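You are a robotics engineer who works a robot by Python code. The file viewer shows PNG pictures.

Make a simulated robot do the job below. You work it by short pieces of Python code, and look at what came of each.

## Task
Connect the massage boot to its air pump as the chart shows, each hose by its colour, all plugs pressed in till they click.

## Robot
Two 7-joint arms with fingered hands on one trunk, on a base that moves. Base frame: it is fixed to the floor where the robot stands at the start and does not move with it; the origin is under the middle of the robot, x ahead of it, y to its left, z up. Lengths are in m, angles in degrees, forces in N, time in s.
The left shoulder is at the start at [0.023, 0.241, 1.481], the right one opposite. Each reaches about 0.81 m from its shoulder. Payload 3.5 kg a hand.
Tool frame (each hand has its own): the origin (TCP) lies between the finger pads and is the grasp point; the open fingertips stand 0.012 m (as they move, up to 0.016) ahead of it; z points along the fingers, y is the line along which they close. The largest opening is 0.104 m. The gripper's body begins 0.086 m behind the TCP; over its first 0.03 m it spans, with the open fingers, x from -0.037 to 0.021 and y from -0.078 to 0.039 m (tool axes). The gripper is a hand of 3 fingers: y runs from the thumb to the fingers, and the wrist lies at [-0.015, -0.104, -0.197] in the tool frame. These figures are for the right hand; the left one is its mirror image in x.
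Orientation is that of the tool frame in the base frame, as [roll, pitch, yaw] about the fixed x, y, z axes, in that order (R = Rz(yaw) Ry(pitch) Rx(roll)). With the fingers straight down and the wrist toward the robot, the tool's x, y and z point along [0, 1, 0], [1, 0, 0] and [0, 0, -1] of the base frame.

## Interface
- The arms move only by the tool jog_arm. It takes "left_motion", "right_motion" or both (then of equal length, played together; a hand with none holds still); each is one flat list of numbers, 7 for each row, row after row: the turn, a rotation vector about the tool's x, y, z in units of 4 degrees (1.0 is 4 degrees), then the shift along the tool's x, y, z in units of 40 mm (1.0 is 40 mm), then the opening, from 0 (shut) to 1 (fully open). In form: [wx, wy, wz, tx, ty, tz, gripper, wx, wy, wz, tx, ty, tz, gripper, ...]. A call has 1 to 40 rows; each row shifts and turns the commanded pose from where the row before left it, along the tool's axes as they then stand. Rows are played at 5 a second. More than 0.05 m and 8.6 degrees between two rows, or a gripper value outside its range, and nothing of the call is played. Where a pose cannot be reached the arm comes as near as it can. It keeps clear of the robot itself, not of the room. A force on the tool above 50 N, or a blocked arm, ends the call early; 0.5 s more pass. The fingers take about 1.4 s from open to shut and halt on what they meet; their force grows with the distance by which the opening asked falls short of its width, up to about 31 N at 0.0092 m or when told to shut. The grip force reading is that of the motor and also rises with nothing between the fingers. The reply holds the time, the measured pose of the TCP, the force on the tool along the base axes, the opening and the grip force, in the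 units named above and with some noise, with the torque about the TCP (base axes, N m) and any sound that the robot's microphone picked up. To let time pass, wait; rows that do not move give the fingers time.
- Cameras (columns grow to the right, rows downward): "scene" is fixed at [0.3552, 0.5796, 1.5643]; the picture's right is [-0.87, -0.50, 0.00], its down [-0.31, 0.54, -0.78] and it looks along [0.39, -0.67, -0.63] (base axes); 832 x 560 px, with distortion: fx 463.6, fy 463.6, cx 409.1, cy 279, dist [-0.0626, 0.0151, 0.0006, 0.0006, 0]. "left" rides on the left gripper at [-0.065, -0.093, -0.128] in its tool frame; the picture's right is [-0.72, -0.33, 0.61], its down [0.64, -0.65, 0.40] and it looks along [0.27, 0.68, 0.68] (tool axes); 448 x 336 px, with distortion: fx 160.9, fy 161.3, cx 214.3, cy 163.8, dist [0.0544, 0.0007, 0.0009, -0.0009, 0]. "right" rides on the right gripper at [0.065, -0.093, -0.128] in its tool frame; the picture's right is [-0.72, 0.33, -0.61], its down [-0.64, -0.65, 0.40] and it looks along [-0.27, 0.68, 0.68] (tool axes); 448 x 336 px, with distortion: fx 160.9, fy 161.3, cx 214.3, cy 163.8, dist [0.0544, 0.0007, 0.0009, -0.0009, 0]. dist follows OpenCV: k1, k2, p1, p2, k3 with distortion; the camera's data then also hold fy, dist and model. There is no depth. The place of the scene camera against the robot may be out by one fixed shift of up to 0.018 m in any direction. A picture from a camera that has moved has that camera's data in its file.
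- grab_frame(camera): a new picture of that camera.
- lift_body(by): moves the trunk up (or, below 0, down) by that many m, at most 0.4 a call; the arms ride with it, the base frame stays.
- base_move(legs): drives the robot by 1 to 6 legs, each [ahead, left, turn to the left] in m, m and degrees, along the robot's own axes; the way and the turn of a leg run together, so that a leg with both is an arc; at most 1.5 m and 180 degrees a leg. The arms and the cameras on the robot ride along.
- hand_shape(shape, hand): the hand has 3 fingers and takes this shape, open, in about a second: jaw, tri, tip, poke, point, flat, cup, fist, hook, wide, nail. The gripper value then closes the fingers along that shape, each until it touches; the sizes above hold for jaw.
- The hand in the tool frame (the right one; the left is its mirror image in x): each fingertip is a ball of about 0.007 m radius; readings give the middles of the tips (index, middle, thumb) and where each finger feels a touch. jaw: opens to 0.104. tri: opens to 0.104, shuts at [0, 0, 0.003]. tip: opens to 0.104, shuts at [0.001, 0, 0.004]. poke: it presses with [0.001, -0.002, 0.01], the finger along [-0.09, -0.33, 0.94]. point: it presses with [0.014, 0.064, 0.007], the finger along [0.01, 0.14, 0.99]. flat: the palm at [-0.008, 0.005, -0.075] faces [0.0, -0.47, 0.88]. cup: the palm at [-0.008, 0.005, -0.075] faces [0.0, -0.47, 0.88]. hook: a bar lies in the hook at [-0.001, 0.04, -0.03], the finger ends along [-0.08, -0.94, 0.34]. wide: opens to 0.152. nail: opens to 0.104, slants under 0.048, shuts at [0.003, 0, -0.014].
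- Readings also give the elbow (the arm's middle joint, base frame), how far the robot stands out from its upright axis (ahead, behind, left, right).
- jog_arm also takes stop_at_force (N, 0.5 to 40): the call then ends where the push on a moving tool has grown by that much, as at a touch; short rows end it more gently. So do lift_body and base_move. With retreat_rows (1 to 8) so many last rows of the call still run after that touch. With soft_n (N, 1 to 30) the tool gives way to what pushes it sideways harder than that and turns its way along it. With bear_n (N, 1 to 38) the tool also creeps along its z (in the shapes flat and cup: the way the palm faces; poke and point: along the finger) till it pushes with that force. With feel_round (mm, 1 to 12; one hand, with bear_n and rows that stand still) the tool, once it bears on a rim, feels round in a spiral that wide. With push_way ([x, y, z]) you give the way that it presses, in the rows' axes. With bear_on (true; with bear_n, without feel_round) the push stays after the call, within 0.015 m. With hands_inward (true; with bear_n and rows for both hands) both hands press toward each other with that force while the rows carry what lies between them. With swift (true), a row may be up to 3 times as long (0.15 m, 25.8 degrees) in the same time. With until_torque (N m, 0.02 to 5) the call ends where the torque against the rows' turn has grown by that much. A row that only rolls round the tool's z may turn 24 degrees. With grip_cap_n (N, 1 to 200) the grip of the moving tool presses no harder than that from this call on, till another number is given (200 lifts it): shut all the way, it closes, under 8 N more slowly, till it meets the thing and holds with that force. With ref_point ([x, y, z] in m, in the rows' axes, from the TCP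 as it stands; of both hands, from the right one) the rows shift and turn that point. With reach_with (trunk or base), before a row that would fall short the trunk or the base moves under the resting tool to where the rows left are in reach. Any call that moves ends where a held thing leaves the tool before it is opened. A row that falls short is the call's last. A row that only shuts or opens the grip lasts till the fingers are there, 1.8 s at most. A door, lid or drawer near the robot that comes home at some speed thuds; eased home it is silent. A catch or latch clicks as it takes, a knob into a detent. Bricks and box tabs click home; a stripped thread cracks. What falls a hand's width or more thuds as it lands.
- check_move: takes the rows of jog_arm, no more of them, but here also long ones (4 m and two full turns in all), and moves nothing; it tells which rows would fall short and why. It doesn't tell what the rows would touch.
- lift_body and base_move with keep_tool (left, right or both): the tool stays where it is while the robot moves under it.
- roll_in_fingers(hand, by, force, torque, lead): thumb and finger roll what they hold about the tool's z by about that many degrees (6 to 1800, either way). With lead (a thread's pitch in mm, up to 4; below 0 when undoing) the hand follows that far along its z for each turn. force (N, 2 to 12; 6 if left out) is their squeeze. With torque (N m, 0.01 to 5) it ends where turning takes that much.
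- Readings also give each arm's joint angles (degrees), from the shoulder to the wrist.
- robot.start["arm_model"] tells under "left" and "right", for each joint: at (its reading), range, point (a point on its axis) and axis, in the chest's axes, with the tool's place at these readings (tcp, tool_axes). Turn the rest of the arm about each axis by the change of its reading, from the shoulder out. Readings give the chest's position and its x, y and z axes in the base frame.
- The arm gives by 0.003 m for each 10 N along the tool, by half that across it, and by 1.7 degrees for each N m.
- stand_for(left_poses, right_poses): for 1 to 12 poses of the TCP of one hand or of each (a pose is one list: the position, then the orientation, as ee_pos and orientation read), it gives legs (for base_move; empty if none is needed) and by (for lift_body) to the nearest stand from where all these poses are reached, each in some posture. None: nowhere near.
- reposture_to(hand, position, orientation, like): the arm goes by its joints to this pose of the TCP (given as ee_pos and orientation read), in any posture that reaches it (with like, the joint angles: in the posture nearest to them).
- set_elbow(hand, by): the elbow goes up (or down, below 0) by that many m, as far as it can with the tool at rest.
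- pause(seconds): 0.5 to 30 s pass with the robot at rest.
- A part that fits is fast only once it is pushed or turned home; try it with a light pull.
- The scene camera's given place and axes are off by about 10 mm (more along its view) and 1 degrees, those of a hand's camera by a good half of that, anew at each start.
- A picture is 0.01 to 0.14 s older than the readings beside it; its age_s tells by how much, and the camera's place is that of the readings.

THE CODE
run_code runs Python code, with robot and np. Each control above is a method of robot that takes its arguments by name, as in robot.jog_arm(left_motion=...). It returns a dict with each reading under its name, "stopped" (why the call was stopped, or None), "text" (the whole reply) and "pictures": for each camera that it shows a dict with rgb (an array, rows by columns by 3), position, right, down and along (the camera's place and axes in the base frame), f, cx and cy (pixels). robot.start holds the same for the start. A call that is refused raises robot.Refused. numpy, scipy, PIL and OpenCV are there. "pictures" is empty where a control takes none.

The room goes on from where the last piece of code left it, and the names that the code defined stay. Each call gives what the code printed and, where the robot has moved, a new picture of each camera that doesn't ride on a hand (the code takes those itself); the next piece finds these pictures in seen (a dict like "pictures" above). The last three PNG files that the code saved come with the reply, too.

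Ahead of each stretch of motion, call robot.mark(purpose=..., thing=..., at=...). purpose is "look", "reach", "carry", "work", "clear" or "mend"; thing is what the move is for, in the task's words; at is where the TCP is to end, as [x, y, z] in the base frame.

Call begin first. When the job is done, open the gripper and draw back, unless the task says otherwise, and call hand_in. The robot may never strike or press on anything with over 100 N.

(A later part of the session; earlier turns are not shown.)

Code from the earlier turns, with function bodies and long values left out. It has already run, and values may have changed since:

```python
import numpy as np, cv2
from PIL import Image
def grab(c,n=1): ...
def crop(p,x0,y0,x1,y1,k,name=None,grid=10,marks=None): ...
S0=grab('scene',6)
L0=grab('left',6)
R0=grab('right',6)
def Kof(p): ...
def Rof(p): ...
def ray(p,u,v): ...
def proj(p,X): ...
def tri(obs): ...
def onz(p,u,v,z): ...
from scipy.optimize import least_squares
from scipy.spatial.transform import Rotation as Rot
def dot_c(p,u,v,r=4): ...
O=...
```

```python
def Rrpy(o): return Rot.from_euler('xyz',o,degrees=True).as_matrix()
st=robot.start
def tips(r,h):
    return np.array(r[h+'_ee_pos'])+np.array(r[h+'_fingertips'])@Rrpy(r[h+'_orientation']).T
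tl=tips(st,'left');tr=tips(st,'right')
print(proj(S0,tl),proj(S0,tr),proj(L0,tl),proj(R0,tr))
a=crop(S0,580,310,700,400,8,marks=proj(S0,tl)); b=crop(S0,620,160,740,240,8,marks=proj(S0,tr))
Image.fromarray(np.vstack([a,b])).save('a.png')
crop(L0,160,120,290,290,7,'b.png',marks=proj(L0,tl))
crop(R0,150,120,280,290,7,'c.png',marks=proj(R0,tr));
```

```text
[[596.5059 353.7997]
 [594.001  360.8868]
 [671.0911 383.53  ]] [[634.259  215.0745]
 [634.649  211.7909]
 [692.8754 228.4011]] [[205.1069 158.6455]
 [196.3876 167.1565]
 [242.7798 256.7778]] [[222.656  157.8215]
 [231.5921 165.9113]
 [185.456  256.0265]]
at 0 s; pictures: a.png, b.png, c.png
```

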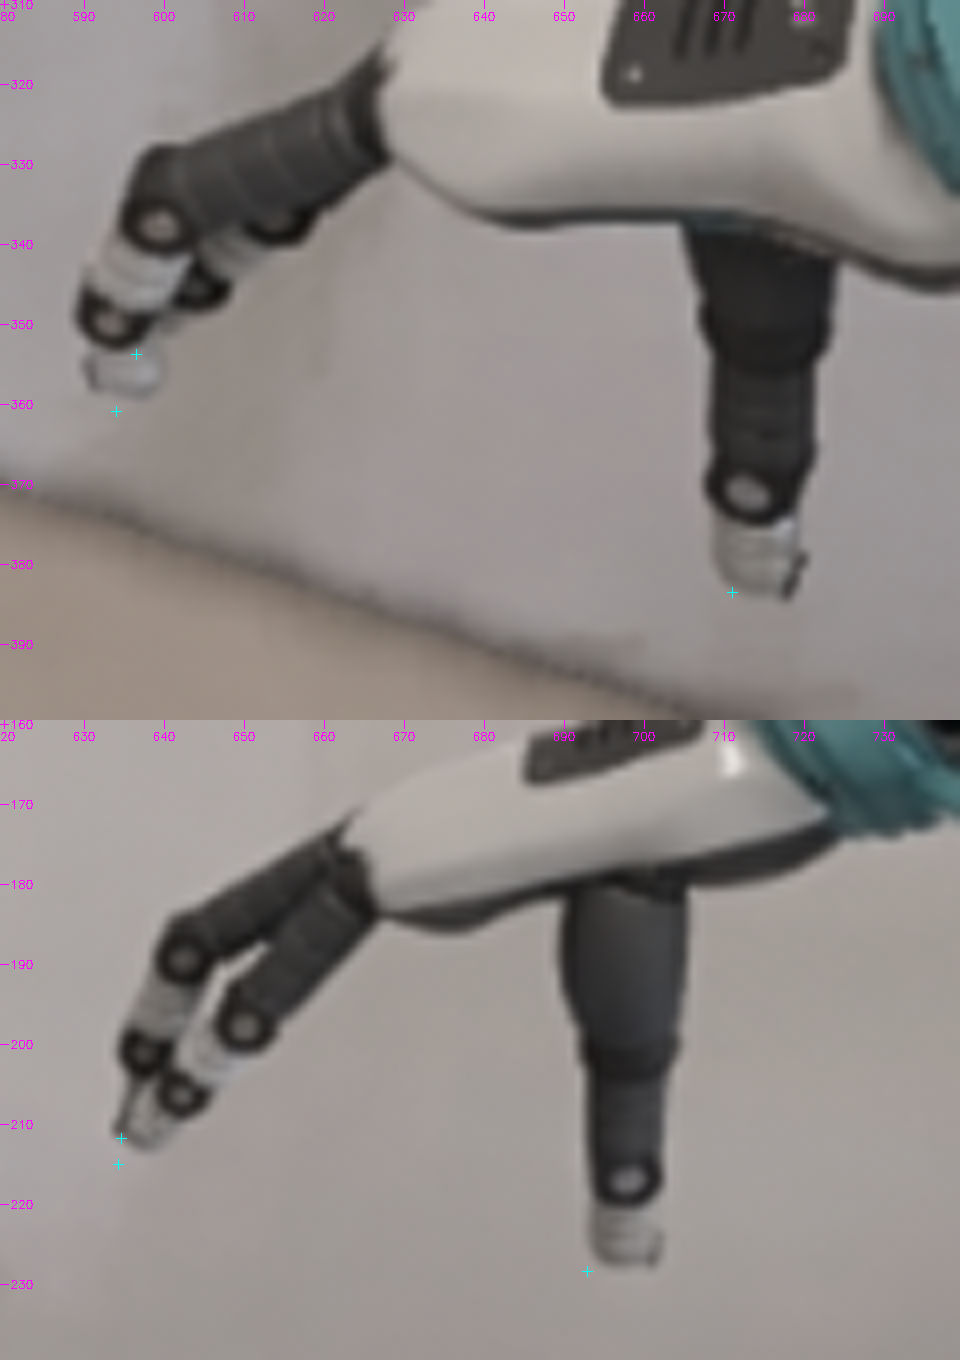

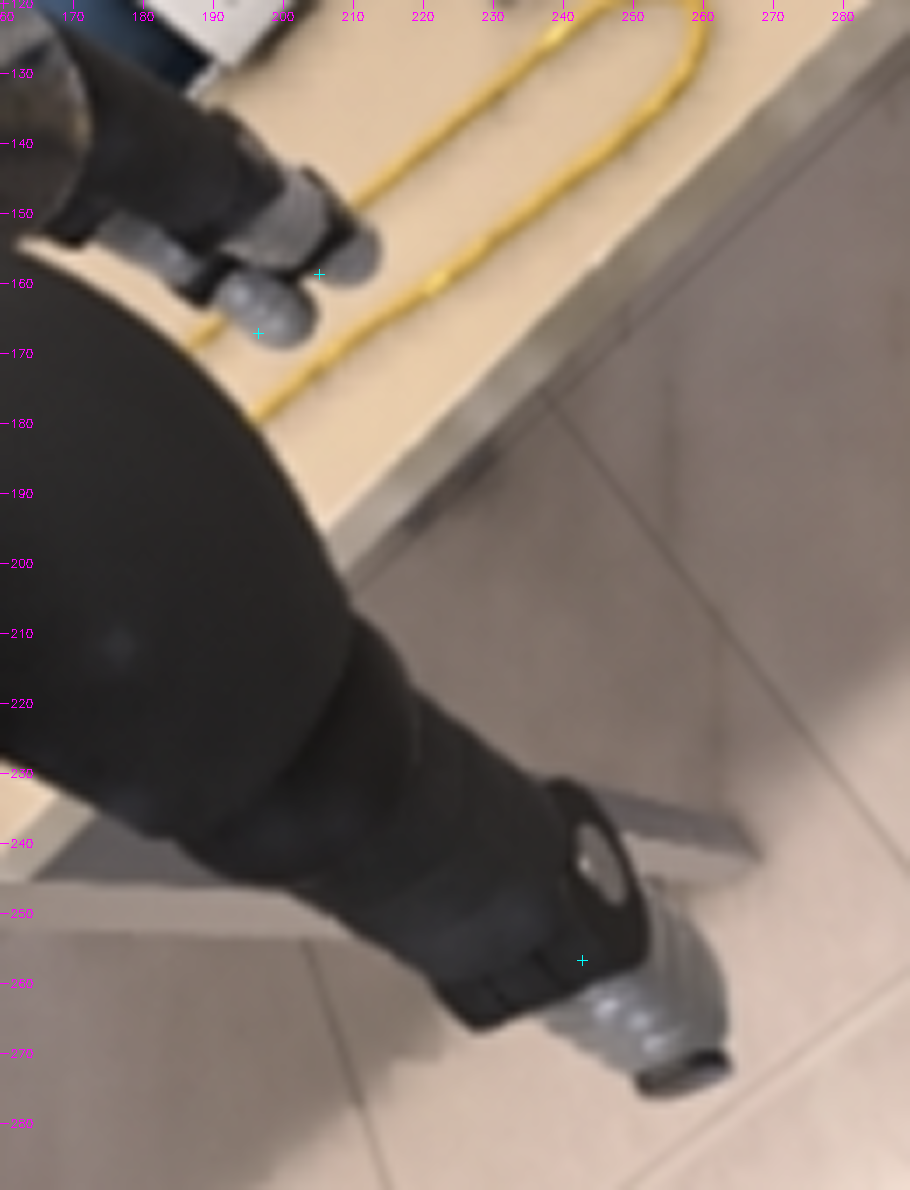

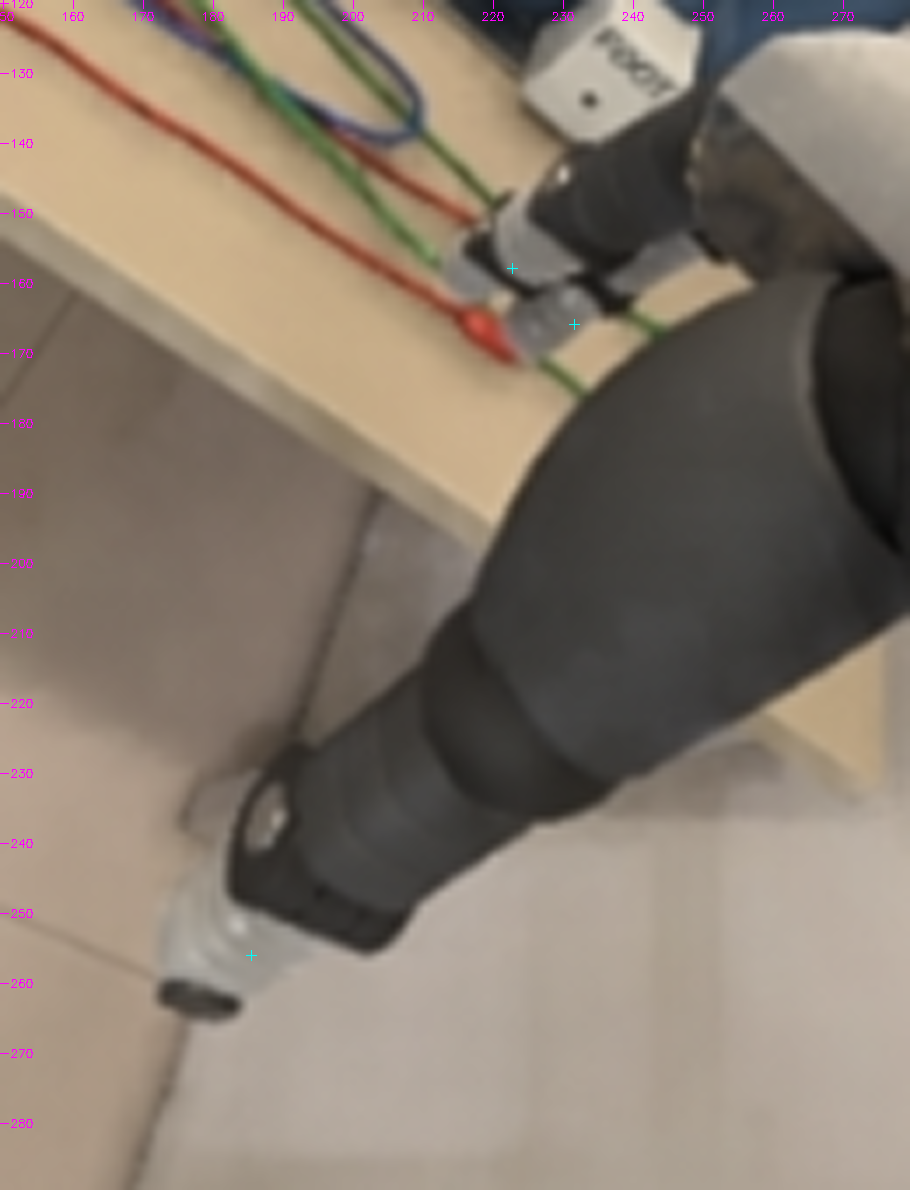

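```python
S0['cam']='scene';L0['cam']='left';R0['cam']='right'
D={'scene':np.zeros(6),'left':np.zeros(6),'right':np.zeros(6)}
def cor(p,d=None):
    d=D[p['cam']] if d is None else d
    R=Rof(p); q={k:p[k] for k in ('f','fy','cx','cy','dist','cam','rgb')}
    q['position']=np.array(p['position'])+R@d[:3]
    R2=R@Rot.from_rotvec(d[3:]).as_matrix()
    q['right'],q['down'],q['along']=R2.T
    return q
def fproj(p,d,X):
    if '_R' not in p: p['_R']=Rof(p)
    R=p['_R']; c=np.array(p['position'])+R@d[:3]; R2=R@Rot.from_rotvec(d[3:6]).as_matrix()
    Y=(np.atleast_2d(X)-c)@R2; x=Y[:,0]/Y[:,2];y=Y[:,1]/Y[:,2]
    k1,k2,p1,p2,k3=p['dist']; r2=x*x+y*y; s=1+k1*r2+k2*r2*r2
    xd=x*s+2*p1*x*y+p2*(r2+2*x*x); yd=y*s+p1*(r2+2*y*y)+2*p2*x*y
    return np.stack([p['f']*xd+p['cx'],p['fy']*yd+p['cy']],1).squeeze()
FIX=[(S0,tl[2],(674.3,379),1.2),(S0,tl[1],(594.8,355.3),1.5),(S0,tr[2],(697.3,223.7),1.2),(S0,tr[0],(638.3,210.3),1.5),
 (L0,tl[0],(209,155.3),1.2),(L0,tl[1],(199.5,164.3),1.0),(L0,tl[2],(252,262),3),
 (R0,tr[0],(217,158.3),1.2),(R0,tr[1],(226.3,166),1.0),(R0,tr[2],(182,253),3)]
HOLES=['THIGH','KNEE','CALF','FOOT','P1','P2','P3','P4']
SIG={k:(0.2 if k in HOLES else 0.7) for k in O}
PT={k:tri(o)[0] for k,o in O.items()}
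def BA(verbose=True):
    names=list(O); cams=['scene','left','right']
    x0=np.concatenate([D[c] for c in cams]+[PT[k] if k in PT else tri([(cor(p),uv) for p,uv in O[k]])[0] for k in names])
    def res(x):
        d={c:x[6*i:6*i+6] for i,c in enumerate(cams)}; P={k:x[18+3*i:21+3*i] for i,k in enumerate(names)}
        r=[d['scene']/np.array([.008,.008,.014,.012,.012,.012])]
        for c in cams[1:]: r.append(d[c]/np.array([.004,.004,.005,.008,.008,.008]))
        for k in names:
            for p,uv in O[k]: r.append((fproj(p,d[p['cam']],P[k])-uv)/(SIG.get(k,.7)*p.get('w',1)))
        for p,X,uv,s in FIX: r.append((fproj(p,d[p['cam']],X)-uv)/s)
        for g in (HOLES[:4],HOLES[4:]):
            Q=np.array([P[k] for k in g]); r.append((Q[1:,2]-Q[0,2])/0.0002)
            r.append((np.diff(Q[:,:2],2,axis=0)).ravel()/(0.0002 if g[0]=='P1' else 0.003))
        z=[P[k][2] for k in ('b1tip','b2tip','b1tail','b2tail')]; r.append((np.array(z)-np.mean(z))/0.001)
        r.append((P['kneeTL']-P['kneeBL'])[:2]/0.001); r.append([(P['kneeTL']-P['kneeTR'])[2]/0.001,(P['kneeBL']-P['calfBL'])[2]/0.001])
        return np.concatenate([np.ravel(a) for a in r])
    s=least_squares(res,x0,x_scale=0.01,loss='soft_l1',f_scale=2.0)
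    for i,c in enumerate(cams): D[c]=s.x[6*i:6*i+6]
    cov=np.linalg.inv(s.jac.T@s.jac); sd=np.sqrt(np.diag(cov))
    for i,k in enumerate(names): PT[k]=s.x[18+3*i:21+3*i]
    if verbose:
        print('cost',s.cost,len(s.fun)-len(s.x))
        for i,c in enumerate(cams): print(c,D[c][:3]*1000,np.degrees(D[c][3:]),sd[6*i:6*i+3]*1000)
        for i,k in enumerate(names): print(k,PT[k],np.round(sd[18+3*i:21+3*i]*1000,1),[tuple(np.round(fproj(p,D[p['cam']],PT[k])-uv,1)) for p,uv in O[k]])
        print([tuple(np.round(fproj(p,D[p['cam']],X)-uv,1)) for p,X,uv,s_ in FIX])
np.set_printoptions(legacy='1.25',precision=4,suppress=True,linewidth=170)
BA()
```

```text
cost 20.50270726044799 85
scene [4.2712 3.9424 1.0688] [-0.5367 -0.5669 -0.41  ] [4.8392 3.124  5.5184]
left [-3.8195  3.0669  9.0234] [-0.1227 -0.314   0.2496] [1.2745 1.3594 2.3237]
right [ 5.4805 -1.0817 -5.9883] [-0.1919  0.224   0.9547] [1.2834 1.5023 2.198 ]
THIGH [0.7145 0.035  0.845 ] [3.4 2.  2.7] [(0.0, 0.0), (0.0, 0.0), (0.0, -0.0)]
KNEE [ 0.7301 -0.1442  0.845 ] [3.4 1.6 2.7] [(0.0, -0.2), (0.0, 0.1), (-0.1, -0.1)]
CALF [ 0.746  -0.3234  0.845 ] [3.6 2.  2.7] [(-0.0, -0.0), (0.0, 0.0), (-0.0, 0.0)]
FOOT [ 0.762  -0.5026  0.8451] [3.9 2.8 2.7] [(-0.1, 0.1), (0.0, 0.1)]
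P1 [ 0.9292 -0.1916  1.015 ] [4.6 2.2 3. ] [(0.0, 0.1), (-0.0, -0.0), (0.0, 0.1)]
P2 [ 0.9351 -0.2612  1.015 ] [4.7 2.2 3. ] [(-0.1, 0.0), (0.0, -0.1)]
P3 [ 0.9411 -0.3308  1.015 ] [4.7 2.4 3. ] [(-0.0, -0.0), (0.0, -0.0)]
P4 [ 0.947  -0.4003  1.015 ] [4.8 2.6 3. ] [(0.0, -0.0), (-0.0, -0.0)]
b1tip [ 0.6658 -0.0462  0.813 ] [3.3 1.9 2.7] [(0.2, 0.2), (-0.5, 0.3), (0.4, 0.1)]
b2tip [ 0.6075 -0.0586  0.813 ] [3.  1.8 2.7] [(0.2, 0.5), (-0.5, -0.1), (0.4, 0.2)]
b1tail [ 0.6737 -0.0923  0.8128] [3.4 1.9 2.7] [(0.1, -0.1), (0.0, 0.0), (0.0, -0.2)]
b2tail [ 0.6066 -0.1056  0.8128] [2.9 1.7 2.7] [(-0.1, 0.0), (-0.0, -0.4), (-0.3, 0.1)]
kneeTL [ 0.7296 -0.1126  0.8945] [3.5 1.9 2.8] [(0.1, -0.0), (1.5, -0.0), (0.3, -1.6)]
kneeBL [ 0.7296 -0.1126  0.8175] [3.6 1.9 3.1] [(-0.1, 0.1), (-0.4, 0.1), (-0.0, 0.6)]
kneeTR [ 0.7351 -0.1759  0.8948] [3.8 2.1 2.8] [(-0.3, -0.9), (-0.0, 0.3), (-1.2, 0.9)]
calfBL [ 0.7449 -0.2917  0.8172] [4.  2.4 3.1] [(0.2, 0.2), (-0.1, -0.3), (0.1, -0.4)]
pumpBL [ 0.9278 -0.1473  0.9797] [5.1 2.6 3.4] [(-0.1, 0.0), (-0.4, -0.4), (-0.6, 0.4)]
[(-0.9, 0.1), (1.3, 0.5), (0.6, 0.2), (0.5, -0.2), (-0.4, 0.3), (0.0, 0.3), (-0.5, -2.8), (0.6, -0.1), (0.2, -0.1), (-1.1, 0.1)]
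at 0 s; pictures: none, as the robot has not moved
```

```python
def topview(p,z,x0,x1,y0,y1,res=0.001,name=None,step=0.05):
    xs=np.arange(x1,x0,-res); ys=np.arange(y1,y0,-res)
    X,Y=np.meshgrid(xs,ys,indexing='ij')
    uv=fproj(p,D[p['cam']],np.stack([X.ravel(),Y.ravel(),np.full(X.size,z)],1)).reshape(*X.shape,2).astype(np.float32)
    im=cv2.remap(np.clip(p['rgb'],0,255).astype(np.uint8),uv[...,0],uv[...,1],cv2.INTER_CUBIC)
    for x in np.arange(np.ceil(x0/step)*step,x1,step):
        r=int(round((x1-x)/res)); cv2.line(im,(0,r),(12,r),(255,0,255),1); cv2.putText(im,'%.3f'%x,(14,r+4),cv2.FONT_HERSHEY_SIMPLEX,0.38,(255,0,255),1)
        for y in np.arange(np.ceil(y0/step)*step,y1,step):
            cv2.circle(im,(int(round((y1-y)/res)),r),1,(255,0,255),-1)
    for y in np.arange(np.ceil(y0/step)*step,y1,step):
        c=int(round((y1-y)/res)); cv2.line(im,(c,0),(c,12),(255,0,255),1); cv2.putText(im,'%.3f'%y,(c-18,24),cv2.FONT_HERSHEY_SIMPLEX,0.34,(255,0,255),1)
    if name: Image.fromarray(im).save(name)
    return im
topview(S0,0.811,0.4,1.0,-1.05,0.5,name='a.png')
topview(S0,0.813,0.52,0.70,0.15,0.36,res=0.00025,name='b.png',step=0.01*2)
Sc=cor(S0)
for n,uv,z in [('table far-right front',(583,202),0.805),('front edge',(449,559),0.805),('back left',(149,412),0.805),('wall corner floor?',(416,165),0.805),('leg foot',(528,367),0),('floor wall',(700,409),0),('floor wall',(560,363),0),('base rim',(557,560),0.25)]:
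    print(n,onz(Sc,*uv,z))
Rc=cor(R0);Lc=cor(L0)
print('floor-wall R',onz(Rc,175,265,0),onz(Rc,203,190,0),onz(Rc,155,330,0))
print('leg L',onz(Lc,266,242,0),onz(Lc,446,105,0))
```

```text
table far-right front [ 0.5342 -0.8349  0.805 ]
front edge [0.4315 0.3272 0.805 ]
back left [1.046  0.3959 0.805 ]
wall corner floor? [ 1.1335 -0.7876  0.805 ]
leg foot [ 0.5713 -0.7961  0.    ]
floor wall [-0.1087 -0.9382  0.    ]
floor wall [ 0.4574 -0.8884 -0.    ]
base rim [0.2465 0.0038 0.25  ]
floor-wall R [ 0.436 -0.878  0.   ] [ 1.0472 -0.8302  0.    ] [ 0.148  -0.9247  0.    ]
leg L [0.4828 0.3    0.    ] [ 0.5903 -0.7985  0.    ]
at 0 s; pictures: a.png, b.png
```

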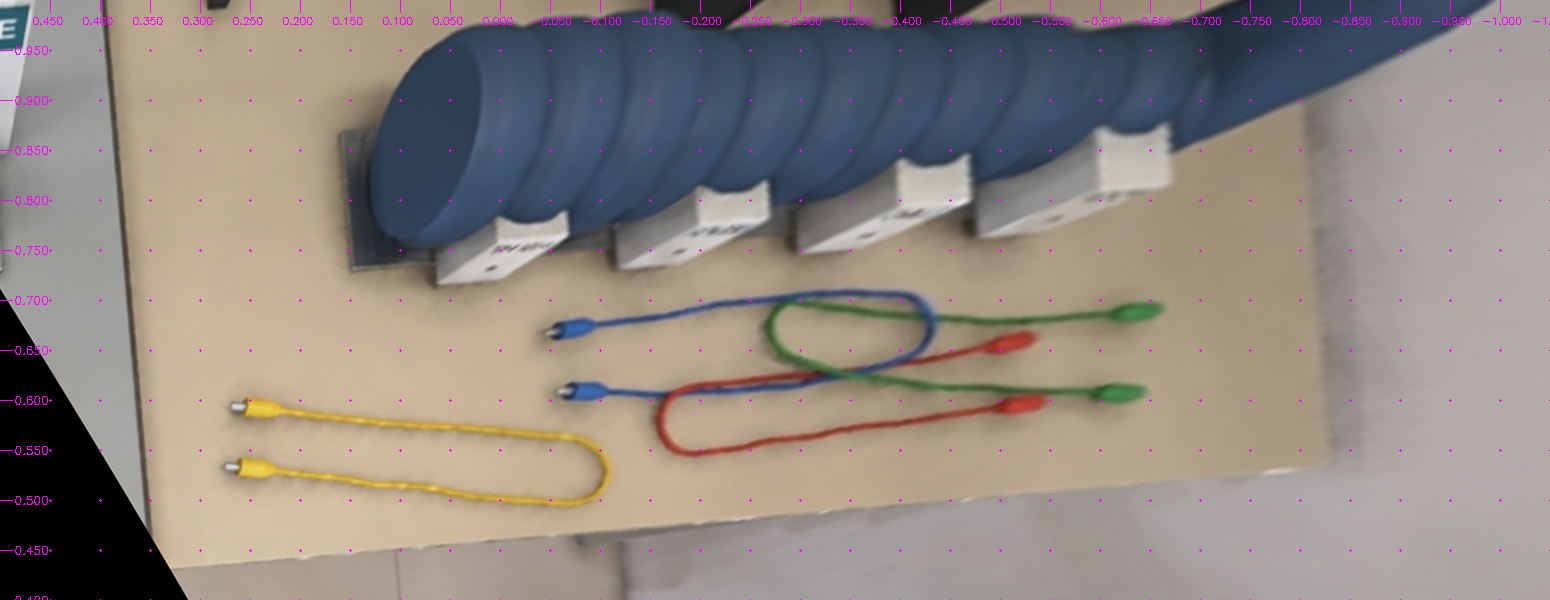

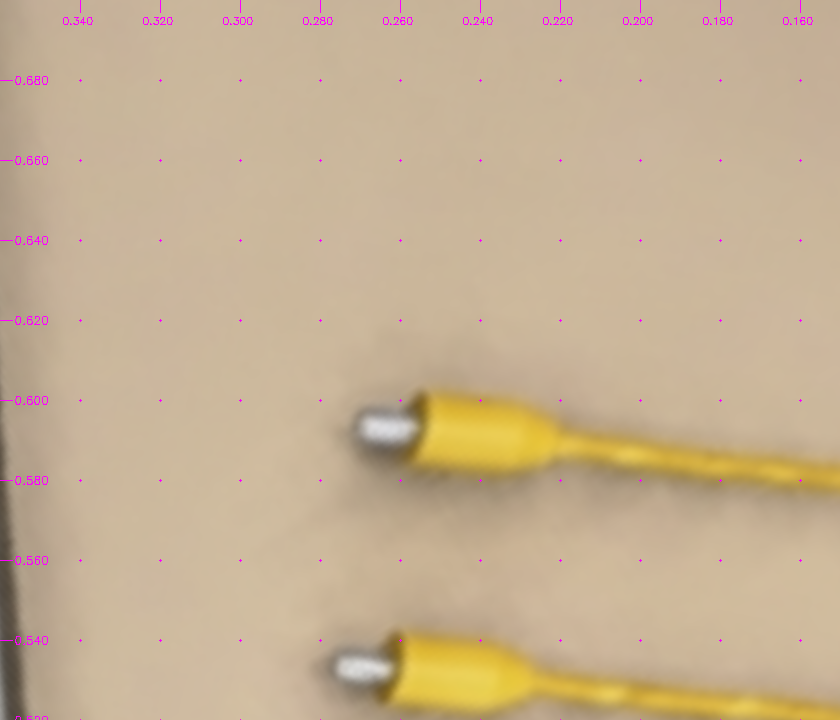

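```python
print('rod foot',tri([(Sc,(642,529)),(Lc,(338,293))]))
AM=robot.start['arm_model']
def fk(h,q,full=False):
    m=AM[h]; R=np.eye(3); t=np.zeros(3); pts=[]
    for i in range(7):
        ax=np.array(m['axis'][i]);ax=ax/np.linalg.norm(ax); p=np.array(m['point'][i])
        pts.append(R@p+t)
        Ri=Rot.from_rotvec(ax*np.radians(q[i]-m['at'][i])).as_matrix()
        t=R@(p-Ri@p)+t; R=R@Ri
    T=R@np.array(m['tool_axes']).T
    return (R@np.array(m['tcp'])+t,T,pts) if full else (R@np.array(m['tcp'])+t,T)
def ik(h,p,R,q0,wq=0.0004):
    lo,hi=np.array(AM[h]['range']).T
    def f(q):
        pp,RR=fk(h,q); return np.r_[(pp-p)*100,Rot.from_matrix(RR@R.T).as_rotvec()*20,(q-q0)*wq]
    s=least_squares(f,np.clip(q0,lo+4,hi-4),bounds=(lo+3,hi-3)); return s.x,np.linalg.norm(s.fun[:6])
def Rz(a): return Rot.from_euler('z',a,degrees=True).as_matrix()
def gR(h,yaw,tilt=15,roll=0,pitch=0):
    a=np.array([np.cos(np.radians(yaw)),np.sin(np.radians(yaw)),0]);u=np.array([0,0,1.]);t=np.radians(tilt+pitch)
    z=-np.cos(t)*u+np.sin(t)*a; x=(np.cos(t)*a+np.sin(t)*u)*(1 if h=='right' else -1)
    R=np.array([x,np.cross(z,x),z]).T
    return Rot.from_rotvec(a*np.radians(roll)*(1 if h=='right' else -1)).as_matrix()@R
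def rpy(R): return Rot.from_matrix(R).as_euler('xyz',degrees=True)
N=np.array([np.cos(np.radians(5)),np.sin(np.radians(5)),0])
print('wrist offset R roll20',gR('right',5,15,20)@np.array([-.015,-.104,-.197]),'L',gR('left',5,15,20)@np.array([.015,-.104,-.197]))
RP={'y1':(np.array([.591,.24,.817]),gR('right',84)),'y2':(np.array([.531,.246,.817]),gR('right',84)),'b2':(np.array([.607,-.087,.817]),gR('right',89)),'b1':(np.array([.671,-.075,.817]),gR('right',100))}
for k in ['CALF','THIGH','P2','P4']: RP[k]=(PT[k]-0.015*N,gR('right',5,15,20))
LP={'g2':(np.array([.607,-.623,.817]),gR('left',-90)),'g1':(np.array([.69,-.638,.817]),gR('left',-85)),'r2':(np.array([.596,-.525,.817]),gR('left',-83)),'r1':(np.array([.658,-.512,.817]),gR('left',-78))}
for k in ['KNEE','FOOT','P3','P1']: LP[k]=(PT[k]-0.015*N,gR('left',5,15,20))
def test(h,PP,bx,by,hd,cz,q0):
    print(h,bx,by,hd,cz)
    for k,(p,R) in PP.items():
        pc=Rz(hd).T@(p-np.array([bx,by,cz])); Rc_=Rz(hd).T@R
        q,e=ik(h,pc,Rc_,np.array(q0,float)); el=fk(h,q,True)[2][3]
        print('  ',k,np.round(q),round(e,2),'elbow',Rz(hd)@el+[bx,by,cz])
test('right',RP,0.22,0.02,30,1.30,[20,30,10,90,0,-50,0])
test('left',LP,0.25,-0.47,-20,1.30,[20,30,-10,90,0,-50,0])
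print(robot.stand_for(right_poses=[list(p)+list(rpy(R)) for p,R in RP.values()])['text'])
print(robot.stand_for(left_poses=[list(p)+list(rpy(R)) for p,R in LP.values()])['text'])
```

```text
rod foot (array([0.1633, 0.0183, 0.6093]), [array([-9.2, -6.3]), array([ 6.4, 12.9])])
wrist offset R roll20 [-0.0682  0.0281  0.2107] L [-0.0623 -0.0396  0.2107]
right 0.22 0.02 30 1.3
   y1 [  4. -20. -26.  79. -46. -65.  76.] 0.0 elbow [ 0.3399 -0.0557  1.0235]
   y2 [ -1. -20. -35.  81. -50. -69.  83.] 0.0 elbow [ 0.3137 -0.0666  1.0218]
   b2 [-31.  -6.  14. 122.   5. -51.  20.] 0.0 elbow [ 0.2315 -0.2209  1.0277]
   b1 [-19.   7.  13. 112.  17. -55.  15.] 0.0 elbow [ 0.3167 -0.2537  1.0094]
   CALF [ 13.  -3.  62. 103. -19. -85.  57.] 0.0 elbow [ 0.4318 -0.1455  1.008 ]
   THIGH [ 11. -20.   7.  94. -42. -95. 111.] 0.0 elbow [ 0.3773 -0.0516  1.0254]
   P2 [  45.   20.   35.   72.  -26. -100.   73.] 0.0 elbow [ 0.6003 -0.1747  1.1186]
   P4 [ 45.  40.  36.  52. -13. -90.  68.] 0.0 elbow [ 0.6111 -0.2709  1.1623]
left 0.25 -0.47 -20 1.3
   g2 [ -6. -19. -26.  90. -39. -57.  55.] 0.0 elbow [ 0.3107 -0.354   1.018 ]
   g1 [ 10. -20. -20.  73. -37. -57.  61.] 0.0 elbow [ 0.3853 -0.3824  1.0292]
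   r2 [-19. -16. -19. 107. -36. -56.  49.] 0.0 elbow [ 0.2545 -0.3135  1.0197]
   r1 [-10. -16. -13. 101. -34. -58.  50.] 0.0 elbow [ 0.3018 -0.3262  1.0107]
   KNEE [  9. -10.  44. 107. -26. -88.  74.] 0.0 elbow [ 0.4039 -0.3036  1.0064]
   FOOT [ 24. -20.  -4.  71. -38. -96. 130.] 0.0 elbow [ 0.4463 -0.3971  1.0524]
   P3 [  54.    2.   11.   60.  -29. -104.  105.] 0.0 elbow [ 0.6    -0.3257  1.1444]
   P1 [  47.   12.   21.   71.  -26. -104.   89.] 0.0 elbow [ 0.5944 -0.2607  1.1198]
legs: [[0.225, -0.075, 0.0], [0.0, 0.0, 60.0]]
by: -0.2
legs: [[0.3, -0.525, 0.0], [0.0, 0.0, -15.0]]
by: -0.2
at 0 s; pictures: scene
```

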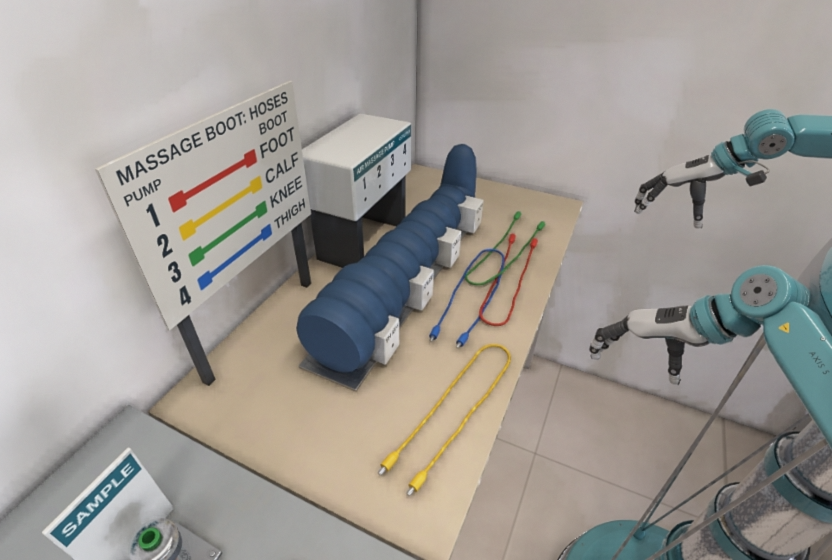

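```python
TILT=13
for z in (0.15,0.2,0.25,0.3): print(z,'rod',onz(Sc,642,529,z),onz(Lc,338,293,z),'rim',onz(Lc,318,300,z),onz(Lc,372,255,z))
def onface(p,u,v,P0,n=N):
    o,d=ray(p,u,v); return o+d*((P0-o)@n)/(d@n)
print('pump top L',onface(Sc,353,168,PT['P1']),'top R',onface(Sc,411,123,PT['P1']),'bottom R',onface(Sc,411,169,PT['P1']))
print('chart corner',tri([(Sc,(170,329.5)),(Lc,(110,114))]),tri([(Sc,(310.5,215)),(Lc,(168.5,31.5))]))
def ik2(h,p,R,q0):
    lo,hi=np.array(AM[h]['range']).T
    def f(q):
        pp,RR=fk(h,q); return np.r_[(pp-p)*100,Rot.from_matrix(RR@R.T).as_rotvec()*20,(q-q0)*0.0003,max(0,12-q[1])*0.004]
    s=least_squares(f,np.clip(q0,lo+4,hi-4),bounds=(lo+3,hi-3)); return s.x,np.linalg.norm(s.fun[:6])
def test(h,PP,bx,by,hd,cz,q0):
    print(h,bx,by,hd,cz)
    for k,(p,R) in PP.items():
        pc=Rz(hd).T@(p-np.array([bx,by,cz])); Rc_=Rz(hd).T@R
        q,e=ik2(h,pc,Rc_,np.array(q0,float)); P=fk(h,q,True)[2]
        print('  ',k,np.round(q),round(e,2),'elbow',Rz(hd)@P[3]+[bx,by,cz],'reach %.3f'%np.linalg.norm(P[5]-P[1]))
RP={'y1':(np.array([.591,.24,.817]),gR('right',84,TILT)),'y2':(np.array([.531,.246,.817]),gR('right',84,TILT)),'b2':(np.array([.607,-.087,.817]),gR('right',89,TILT)),'b1':(np.array([.671,-.075,.817]),gR('right',100,TILT))}
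for k in ['CALF','THIGH','P2','P4']: RP[k]=(PT[k]-0.016*N,gR('right',5,TILT,25))
for st_ in [(0.23,0.02,45,1.32),(0.24,0.05,35,1.32),(0.24,-0.02,50,1.34)]:
    test('right',RP,*st_,[20,30,10,90,0,-50,0])
```

```text
0.15 rod [ 0.0452 -0.2467  0.15  ] [0.1676 0.0903 0.15  ] rim [0.1723 0.1745 0.15  ] [ 0.2221 -0.1023  0.15  ]
0.2 rod [ 0.056  -0.2175  0.2   ] [0.1692 0.0819 0.2   ] rim [0.1736 0.1618 0.2   ] [ 0.2208 -0.1007  0.2   ]
0.25 rod [ 0.0669 -0.1882  0.25  ] [0.1707 0.0736 0.25  ] rim [0.1749 0.1491 0.25  ] [ 0.2195 -0.0991  0.25  ]
0.3 rod [ 0.0777 -0.1589  0.3   ] [0.1722 0.0652 0.3   ] rim [0.1762 0.1364 0.3   ] [ 0.2182 -0.0975  0.3   ]
pump top L [ 0.9257 -0.1513  1.1118] top R [ 0.951  -0.4408  1.1117] bottom R [ 0.9511 -0.4415  0.9804]
chart corner (array([0.9862, 0.3156, 0.9965]), [array([-0., -1.]), array([0.2, 0.4])]) (array([ 1.0171, -0.0956,  0.9963]), [array([ 0.1, -0.7]), array([0.1, 0.6])])
right 0.23 0.02 45 1.32
   y1 [ 17.  10. -55.  87. -19. -88. 109.] 0.0 elbow [ 0.5091 -0.0846  1.0368] reach 0.459
   y2 [ 22.   9. -69.  88. -15. -95. 121.] 0.0 elbow [ 0.5125 -0.0638  1.0426] reach 0.459
   b2 [-49.  11.   7. 123. -14. -43.  66.] 0.0 elbow [ 0.3138 -0.3259  1.1063] reach 0.326
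   b1 [-38.  12.  17. 116.  12. -43.  33.] 0.0 elbow [ 0.3502 -0.2989  1.0727] reach 0.355
   CALF [-25.  11.  58. 103.  17. -85.  86.] 0.0 elbow [ 0.3934 -0.2727  1.0504] reach 0.406
   THIGH [  -4.   11.   -3.  108.   -6. -105.  139.] 0.0 elbow [ 0.461  -0.1699  1.0225] reach 0.387
   P2 [  33.   27.   61.   84.  -25. -105.   61.] 0.0 elbow [ 0.633  -0.1395  1.1103] reach 0.469
   P4 [ 24.  47.  69.  60. -12. -95.  57.] 0.0 elbow [ 0.6447 -0.2449  1.1562] reach 0.531
right 0.24 0.05 35 1.32
   y1 [ 22.   9. -66.  86. -16. -86. 110.] 0.0 elbow [ 0.5074 -0.0839  1.0437] reach 0.462
   y2 [ 24.   6. -77.  87. -14. -93. 120.] 0.0 elbow [ 0.5022 -0.0668  1.0453] reach 0.459
   b2 [-44.  12.   7. 122.  -5. -43.  50.] 0.0 elbow [ 0.2798 -0.2938  1.0883] reach 0.332
   b1 [-31.  12.  15. 114.  18. -47.  21.] 0.0 elbow [ 0.3282 -0.2667  1.0549] reach 0.365
   CALF [-12.  11.  56.  99.   9. -87.  75.] 0.0 elbow [ 0.4051 -0.229   1.032 ] reach 0.419
   THIGH [   1.   11.  -11.  105.   -5. -104.  136.] 0.0 elbow [ 0.4506 -0.161   1.0233] reach 0.399
   P2 [  37.   25.   49.   78.  -22. -103.   65.] 0.0 elbow [ 0.6217 -0.1531  1.1205] reach 0.488
   P4 [ 35.  48.  49.  51.  -6. -91.  62.] 0.0 elbow [ 0.6302 -0.2598  1.1761] reach 0.549
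right 0.24 -0.02 50 1.34
   y1 [ 23.   9. -61.  78. -14. -87. 119.] 0.0 elbow [ 0.5408 -0.0741  1.0683] reach 0.487
   y2 [ 28.   6. -76.  77.  -7. -93. 131.] 0.0 elbow [ 0.5369 -0.0465  1.0771] reach 0.490
   b2 [-48.  11.   1. 120. -26. -45.  80.] 0.0 elbow [ 0.3537 -0.3519  1.1214] reach 0.341
   b1 [-40.  12.  12. 114.   0. -41.  47.] 0.0 elbow [ 0.3815 -0.329   1.0952] reach 0.363
   CALF [-37.  11.  50. 106.  21. -78. 101.] 0.0 elbow [ 0.3932 -0.3352  1.0972] reach 0.396
   THIGH [  -4.   11.   -5.  105.   -5. -103.  146.] 0.0 elbow [ 0.4844 -0.1898  1.0423] reach 0.400
   P2 [  30.   22.   68.   92.  -28. -105.   60.] 0.0 elbow [ 0.6345 -0.1355  1.1113] reach 0.446
   P4 [ 21.  40.  79.  72. -17. -97.  54.] 0.0 elbow [ 0.6554 -0.2356  1.1442] reach 0.505
at 0 s; pictures: none, as the robot has not moved
```

```python
from scipy.spatial.transform import Slerp
from scipy.ndimage import gaussian_filter1d
ST={'r':robot.start}
def pose(h): r=ST['r']; return np.array(r[h+'_ee_pos'],float),Rrpy(r[h+'_orientation'])
def plan(start,wps,v=0.035,w=6.5,blend=0.6,n=None):
    P=[start[0]]+[np.array(a[0],float) for a in wps]; Rs=[start[1]]+[a[1] for a in wps]
    L=[max(np.linalg.norm(P[i+1]-P[i])/v,np.degrees(Rot.from_matrix(Rs[i].T@Rs[i+1]).magnitude())/w,1e-3) for i in range(len(P)-1)]
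    s=np.r_[0,np.cumsum(L)]; M=400; ss=np.linspace(0,s[-1],M)
    pp=np.stack([np.interp(ss,s,np.array(P)[:,i]) for i in range(3)],1)
    qq=Slerp(s,Rot.from_matrix(np.array(Rs)))(ss).as_quat()
    for i in range(1,M):
        if qq[i]@qq[i-1]<0: qq[i]*=-1
    X=np.hstack([pp,qq])
    if len(wps)>1 and blend>0:
        sg=min(blend/s[-1]*M,M/6); E=np.vstack([2*X[0]-X[:0:-1],X,2*X[-1]-X[-2::-1]])
        X=gaussian_filter1d(E,sg,axis=0)[M-1:2*M-1]
    if n is None: n=int(np.ceil(s[-1]))+(2 if s[-1]>2 else 1)
    k=np.arange(n)+0.5; vel=np.minimum(1,np.minimum(k,n-k)/2.0); u=np.cumsum(vel)/vel.sum()
    Y=np.stack([np.interp(u*(M-1),np.arange(M),X[:,i]) for i in range(7)],1)
    return [(y[:3],Rot.from_quat(y[3:]).as_matrix()) for y in Y]
def rows(start,ps,g):
    out=[];p,R=start; g=np.broadcast_to(g,(len(ps),))
    for (p2,R2),gi in zip(ps,g):
        out+=list(np.degrees(Rot.from_matrix(R.T@R2).as_rotvec())/4)+list(R.T@(p2-p)/0.04)+[float(gi)]; p,R=p2,R2
    return [float(x) for x in out]
def show(r,hs=('left','right')):
    print('t',r.get('clock'),'stopped',r['stopped'])
    for h in hs: print(h,r[h+'_ee_pos'],r[h+'_orientation'],'F',r[h+'_contact_force'],'T',r[h+'_ft_torque'],'w',r[h+'_grip_width'],r[h+'_grasp_force'],'q',r[h+'_joint angles'],'tips',r[h+'_fingertips'])
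    known=('left_','right_','clock','trunk','robot x','stands','chest')
    for l in r['text'].split('\n'):
        if not l.startswith(known) or 'touch' in l or 'mean' in l: print('  >',l)
def jog(quiet=False,**kw):
    r=robot.jog_arm(**kw); ST['r']=r
    if not quiet: show(r,[h for h in ('left','right') if h+'_motion' in kw])
    return r
def go(h,wps,g,v=0.035,w=6.5,blend=0.6,n=None,**kw):
    s=pose(h); ps=plan(s,wps,v,w,blend,n); return jog(**{h+'_motion':rows(s,ps,g)},**kw)
def chk(h,wps,g=0.33,start=None):
    s=pose(h); r=robot.check_move(**{h+'_motion':rows(s,[(np.array(a,float),b) for a,b in wps],g)}); print(r['text']); return r
B1=(0.23,0.03,40.);DZ=-0.15
def torob(p,R,B=B1,dz=DZ): return Rz(-B[2])@(np.array(p)-[B[0],B[1],dz]),Rz(-B[2])@R
Rpre=torob([.591,.24,.93],gR('right',84,TILT)); Lpark=(np.array([0.34,0.27,1.08]),pose('left')[1])
print(Rpre[0],rpy(Rpre[1]))
sL,sR=pose('left'),pose('right')
pR=plan(sR,[Rpre]); pL=plan(sL,[Lpark],n=len(pR)); print(len(pR))
print(robot.check_move(left_motion=rows(sL,pL,1),right_motion=rows(sR,pR,0.33))['text'])
up=np.array([0,0,0.1])
seq=[(RP['y1'][0]+up,RP['y1'][1]),RP['y1'],(RP['CALF'][0]-0.06*N+up,RP['CALF'][1]),RP['CALF'],(RP['y2'][0]+up,RP['y2'][1]),RP['y2'],(RP['P2'][0]-0.15*N,RP['P2'][1]),RP['P2']]
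chk('right',[torob(*a) for a in seq]);
```

```text
[ 0.4115 -0.0712  1.08  ] [180. -13.  44.]
13
every row is in reach
left fingertips at the last pose, as now bent (base frame): [[0.397, 0.264, 1.077], [0.398, 0.281, 1.076], [0.28, 0.27, 1.078]]
right fingertips at the last pose, as now bent (base frame): [[0.456, -0.108, 1.077], [0.445, -0.12, 1.073], [0.37, -0.028, 1.077]]
right hand would fall short: row 6, 7 (row 6: the arm would meet the other arm; short by 0.099 m and 0.0 degrees; another posture of the arm reaches the last pose; with reach_with the robot looks for a place from which the rows are in reach)
right fingertips at the last pose, as now bent (base frame): [[0.314, -0.713, 1.139], [0.302, -0.703, 1.134], [0.37, -0.623, 1.188]]
at 0 s; pictures: scene
```

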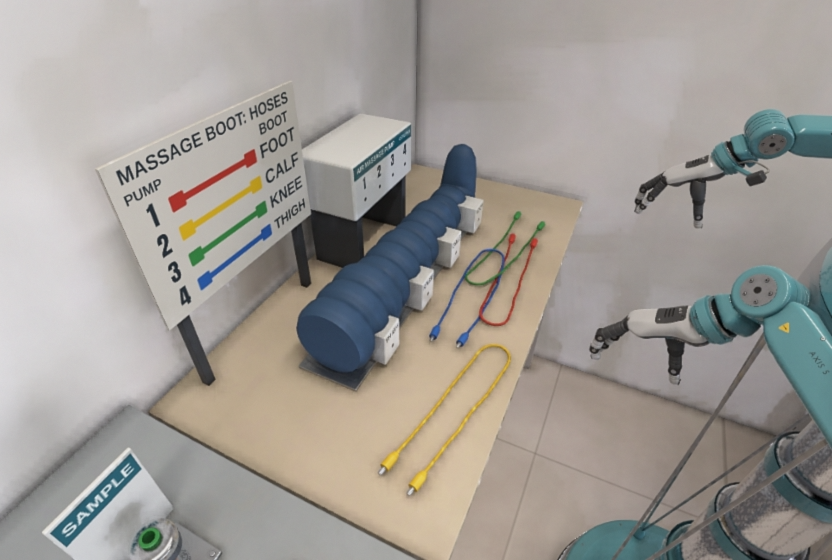

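```python
robot.mark(purpose='reach',thing='yellow hose plug',at=[0.591,0.24,0.93])
jog(left_motion=rows(sL,pL,1),right_motion=rows(sR,pR,0.34))
def arc(target):
    x,y,h=ST['r']['robot x, y, heading']; d=(Rz(-h)@np.array([target[0]-x,target[1]-y,0]))[:2]; th=np.radians(target[2]-h)
    V=np.eye(2) if abs(th)<1e-4 else np.array([[np.sin(th),-(1-np.cos(th))],[1-np.cos(th),np.sin(th)]])/th
    a=np.linalg.solve(V,d); return [float(a[0]),float(a[1]),float(np.degrees(th))]
leg=arc(B1); print(leg)
r=robot.base_move(legs=[leg]); ST['r']=r; show(r); print(r['robot x, y, heading'],r['chest position'],r['stands out'])
def snap(h,n=4):
    p=grab(h,n); p['cam']=h; p['st']=ST['r']; return p
R1=snap('right'); S1=snap('scene')
Image.fromarray(R1['rgb'].astype(np.uint8)).resize((1344,1008),Image.LANCZOS).save('a.png')
```

```text
t 3.0 stopped None
left [0.3404, 0.2704, 1.0806] [-180.0, 0.0, 90.0] F [0.4, 0.0, 0.1] T [0.01, 0.0, 0.0] w 0.1036 0.1 q [-8.0, 49.5, -22.6, 129.8, 13.7, -68.2, 46.9] tips [[-0.0057, 0.0586, 0.003], [0.0113, 0.0587, 0.0037], [-0.0004, -0.0589, 0.0027]]
right [0.4133, -0.0713, 1.0783] [179.9, -12.7, 44.1] F [0.1, 1.0, 0.0] T [0.02, 0.03, 0.0] w 0.0346 0.1 q [10.2, -1.9, -39.8, 103.5, -31.5, -96.1, 82.5] tips [[0.0062, 0.0243, 0.004], [-0.0113, 0.0249, 0.0042], [-0.0001, -0.0249, 0.0029]]
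  > left joints allow a turn about the tool's z of: [240.0, -80.0]
  > right joints allow a turn about the tool's z of: [0.0, -300.0]
[0.2336494895882708, -0.04854266699547817, 40.1]
t 5.7 stopped None
left [0.319, 0.4587, 1.0802] [-179.9, 0.0, 129.8] F [-0.6, 0.7, 0.4] T [-0.02, -0.01, 0.01] w 0.1036 0.0 q [-8.0, 49.4, -22.6, 129.8, 13.5, -68.2, 46.9] tips [[-0.0057, 0.0586, 0.003], [0.0113, 0.0587, 0.0037], [-0.0004, -0.0589, 0.0027]]
right [0.5925, 0.2431, 1.0782] [-180.0, -12.8, 84.0] F [-0.6, -0.6, 0.4] T [-0.02, -0.01, -0.01] w 0.0346 0.0 q [10.1, -1.8, -39.8, 103.7, -31.5, -96.1, 82.4] tips [[0.0062, 0.0243, 0.004], [-0.0113, 0.0249, 0.0042], [-0.0001, -0.0249, 0.0029]]
[0.2276, 0.0363, 39.5] [0.2332, 0.0358, 1.4815] [0.454, 0.24, 0.539, 0.303]
at 6 s; pictures: scene, a.png
```

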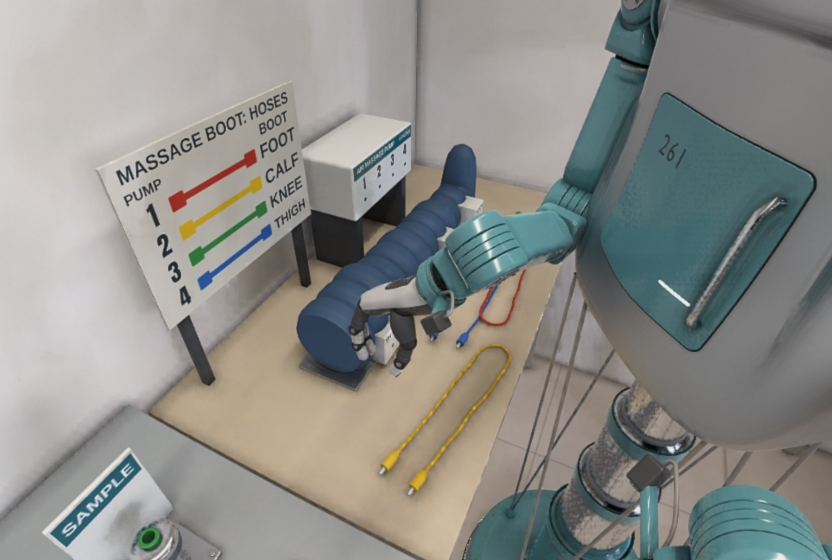

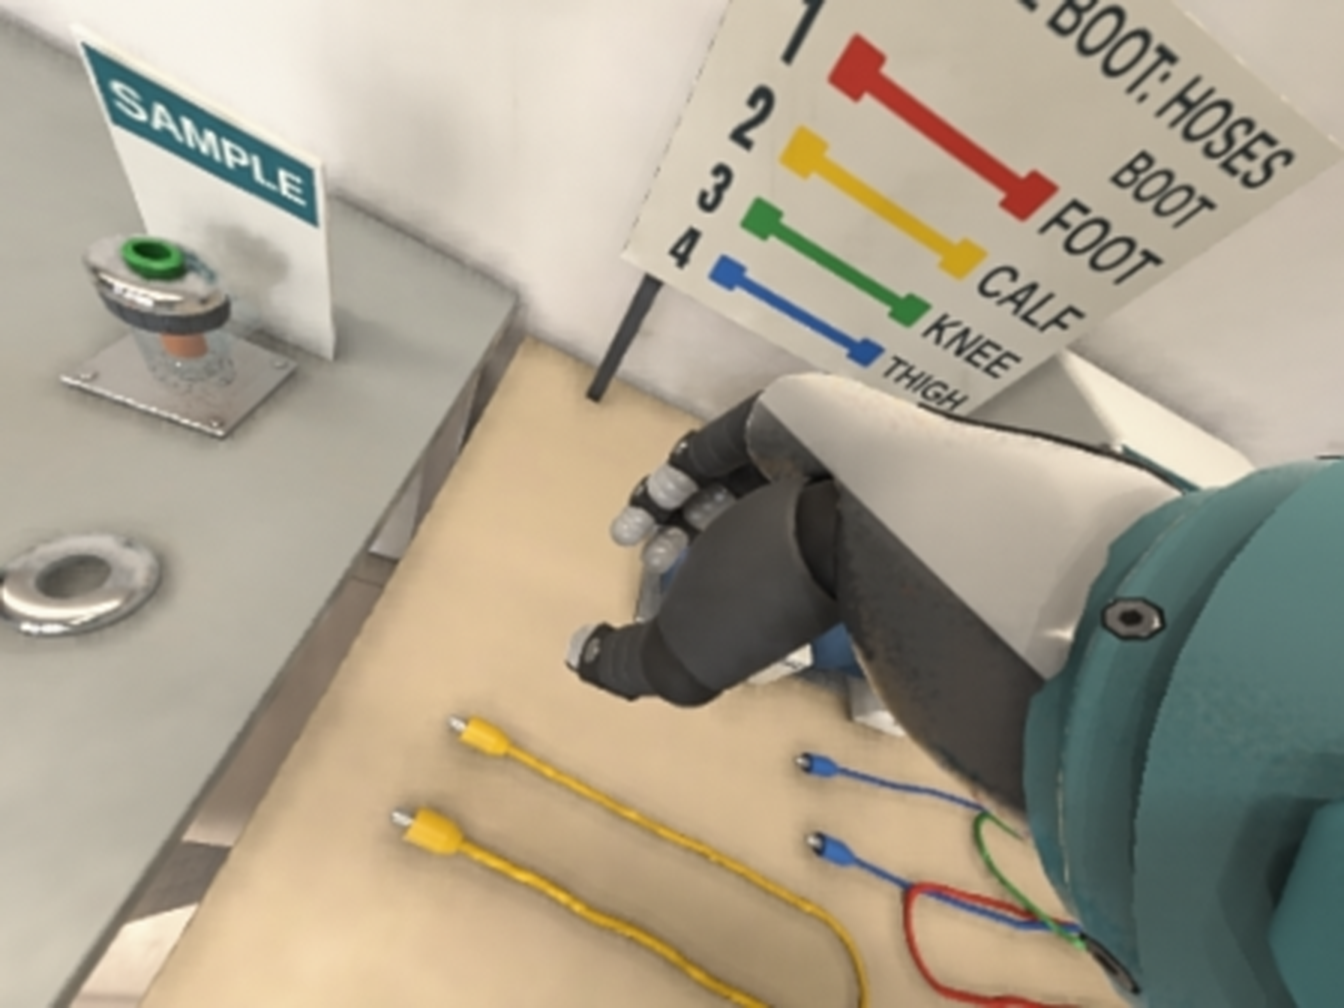

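```python
print('grey corner',onz(Lc,143,249,0.8),onz(Lc,20,335,0.8),onz(Lc,135,215,0.8))
R1c=cor(R1)
print('grey far corner',tri([(Sc,(131,405.5)),(R1c,(171.5,98))]))
a=crop(R1,120,225,200,300,10); b=crop(R1,250,225,330,300,10)
Image.fromarray(np.hstack([a,b])).save('a.png')
crop(S0,370,440,440,505,12,'b.png')
crop(R1,170,140,260,240,10,'c.png',marks=fproj(R1,D['right'],tips(R1['st'],'right')));
```

```text
grey corner [0.45   0.3999 0.8   ] [0.5374 1.2784 0.8   ] [0.6018 0.4473 0.8   ]
grey far corner (array([1.0408, 0.4174, 0.8539]), [array([0.1, 0.6]), array([ 0.3, -0.2])])
at 6 s; pictures: a.png, b.png, c.png
```

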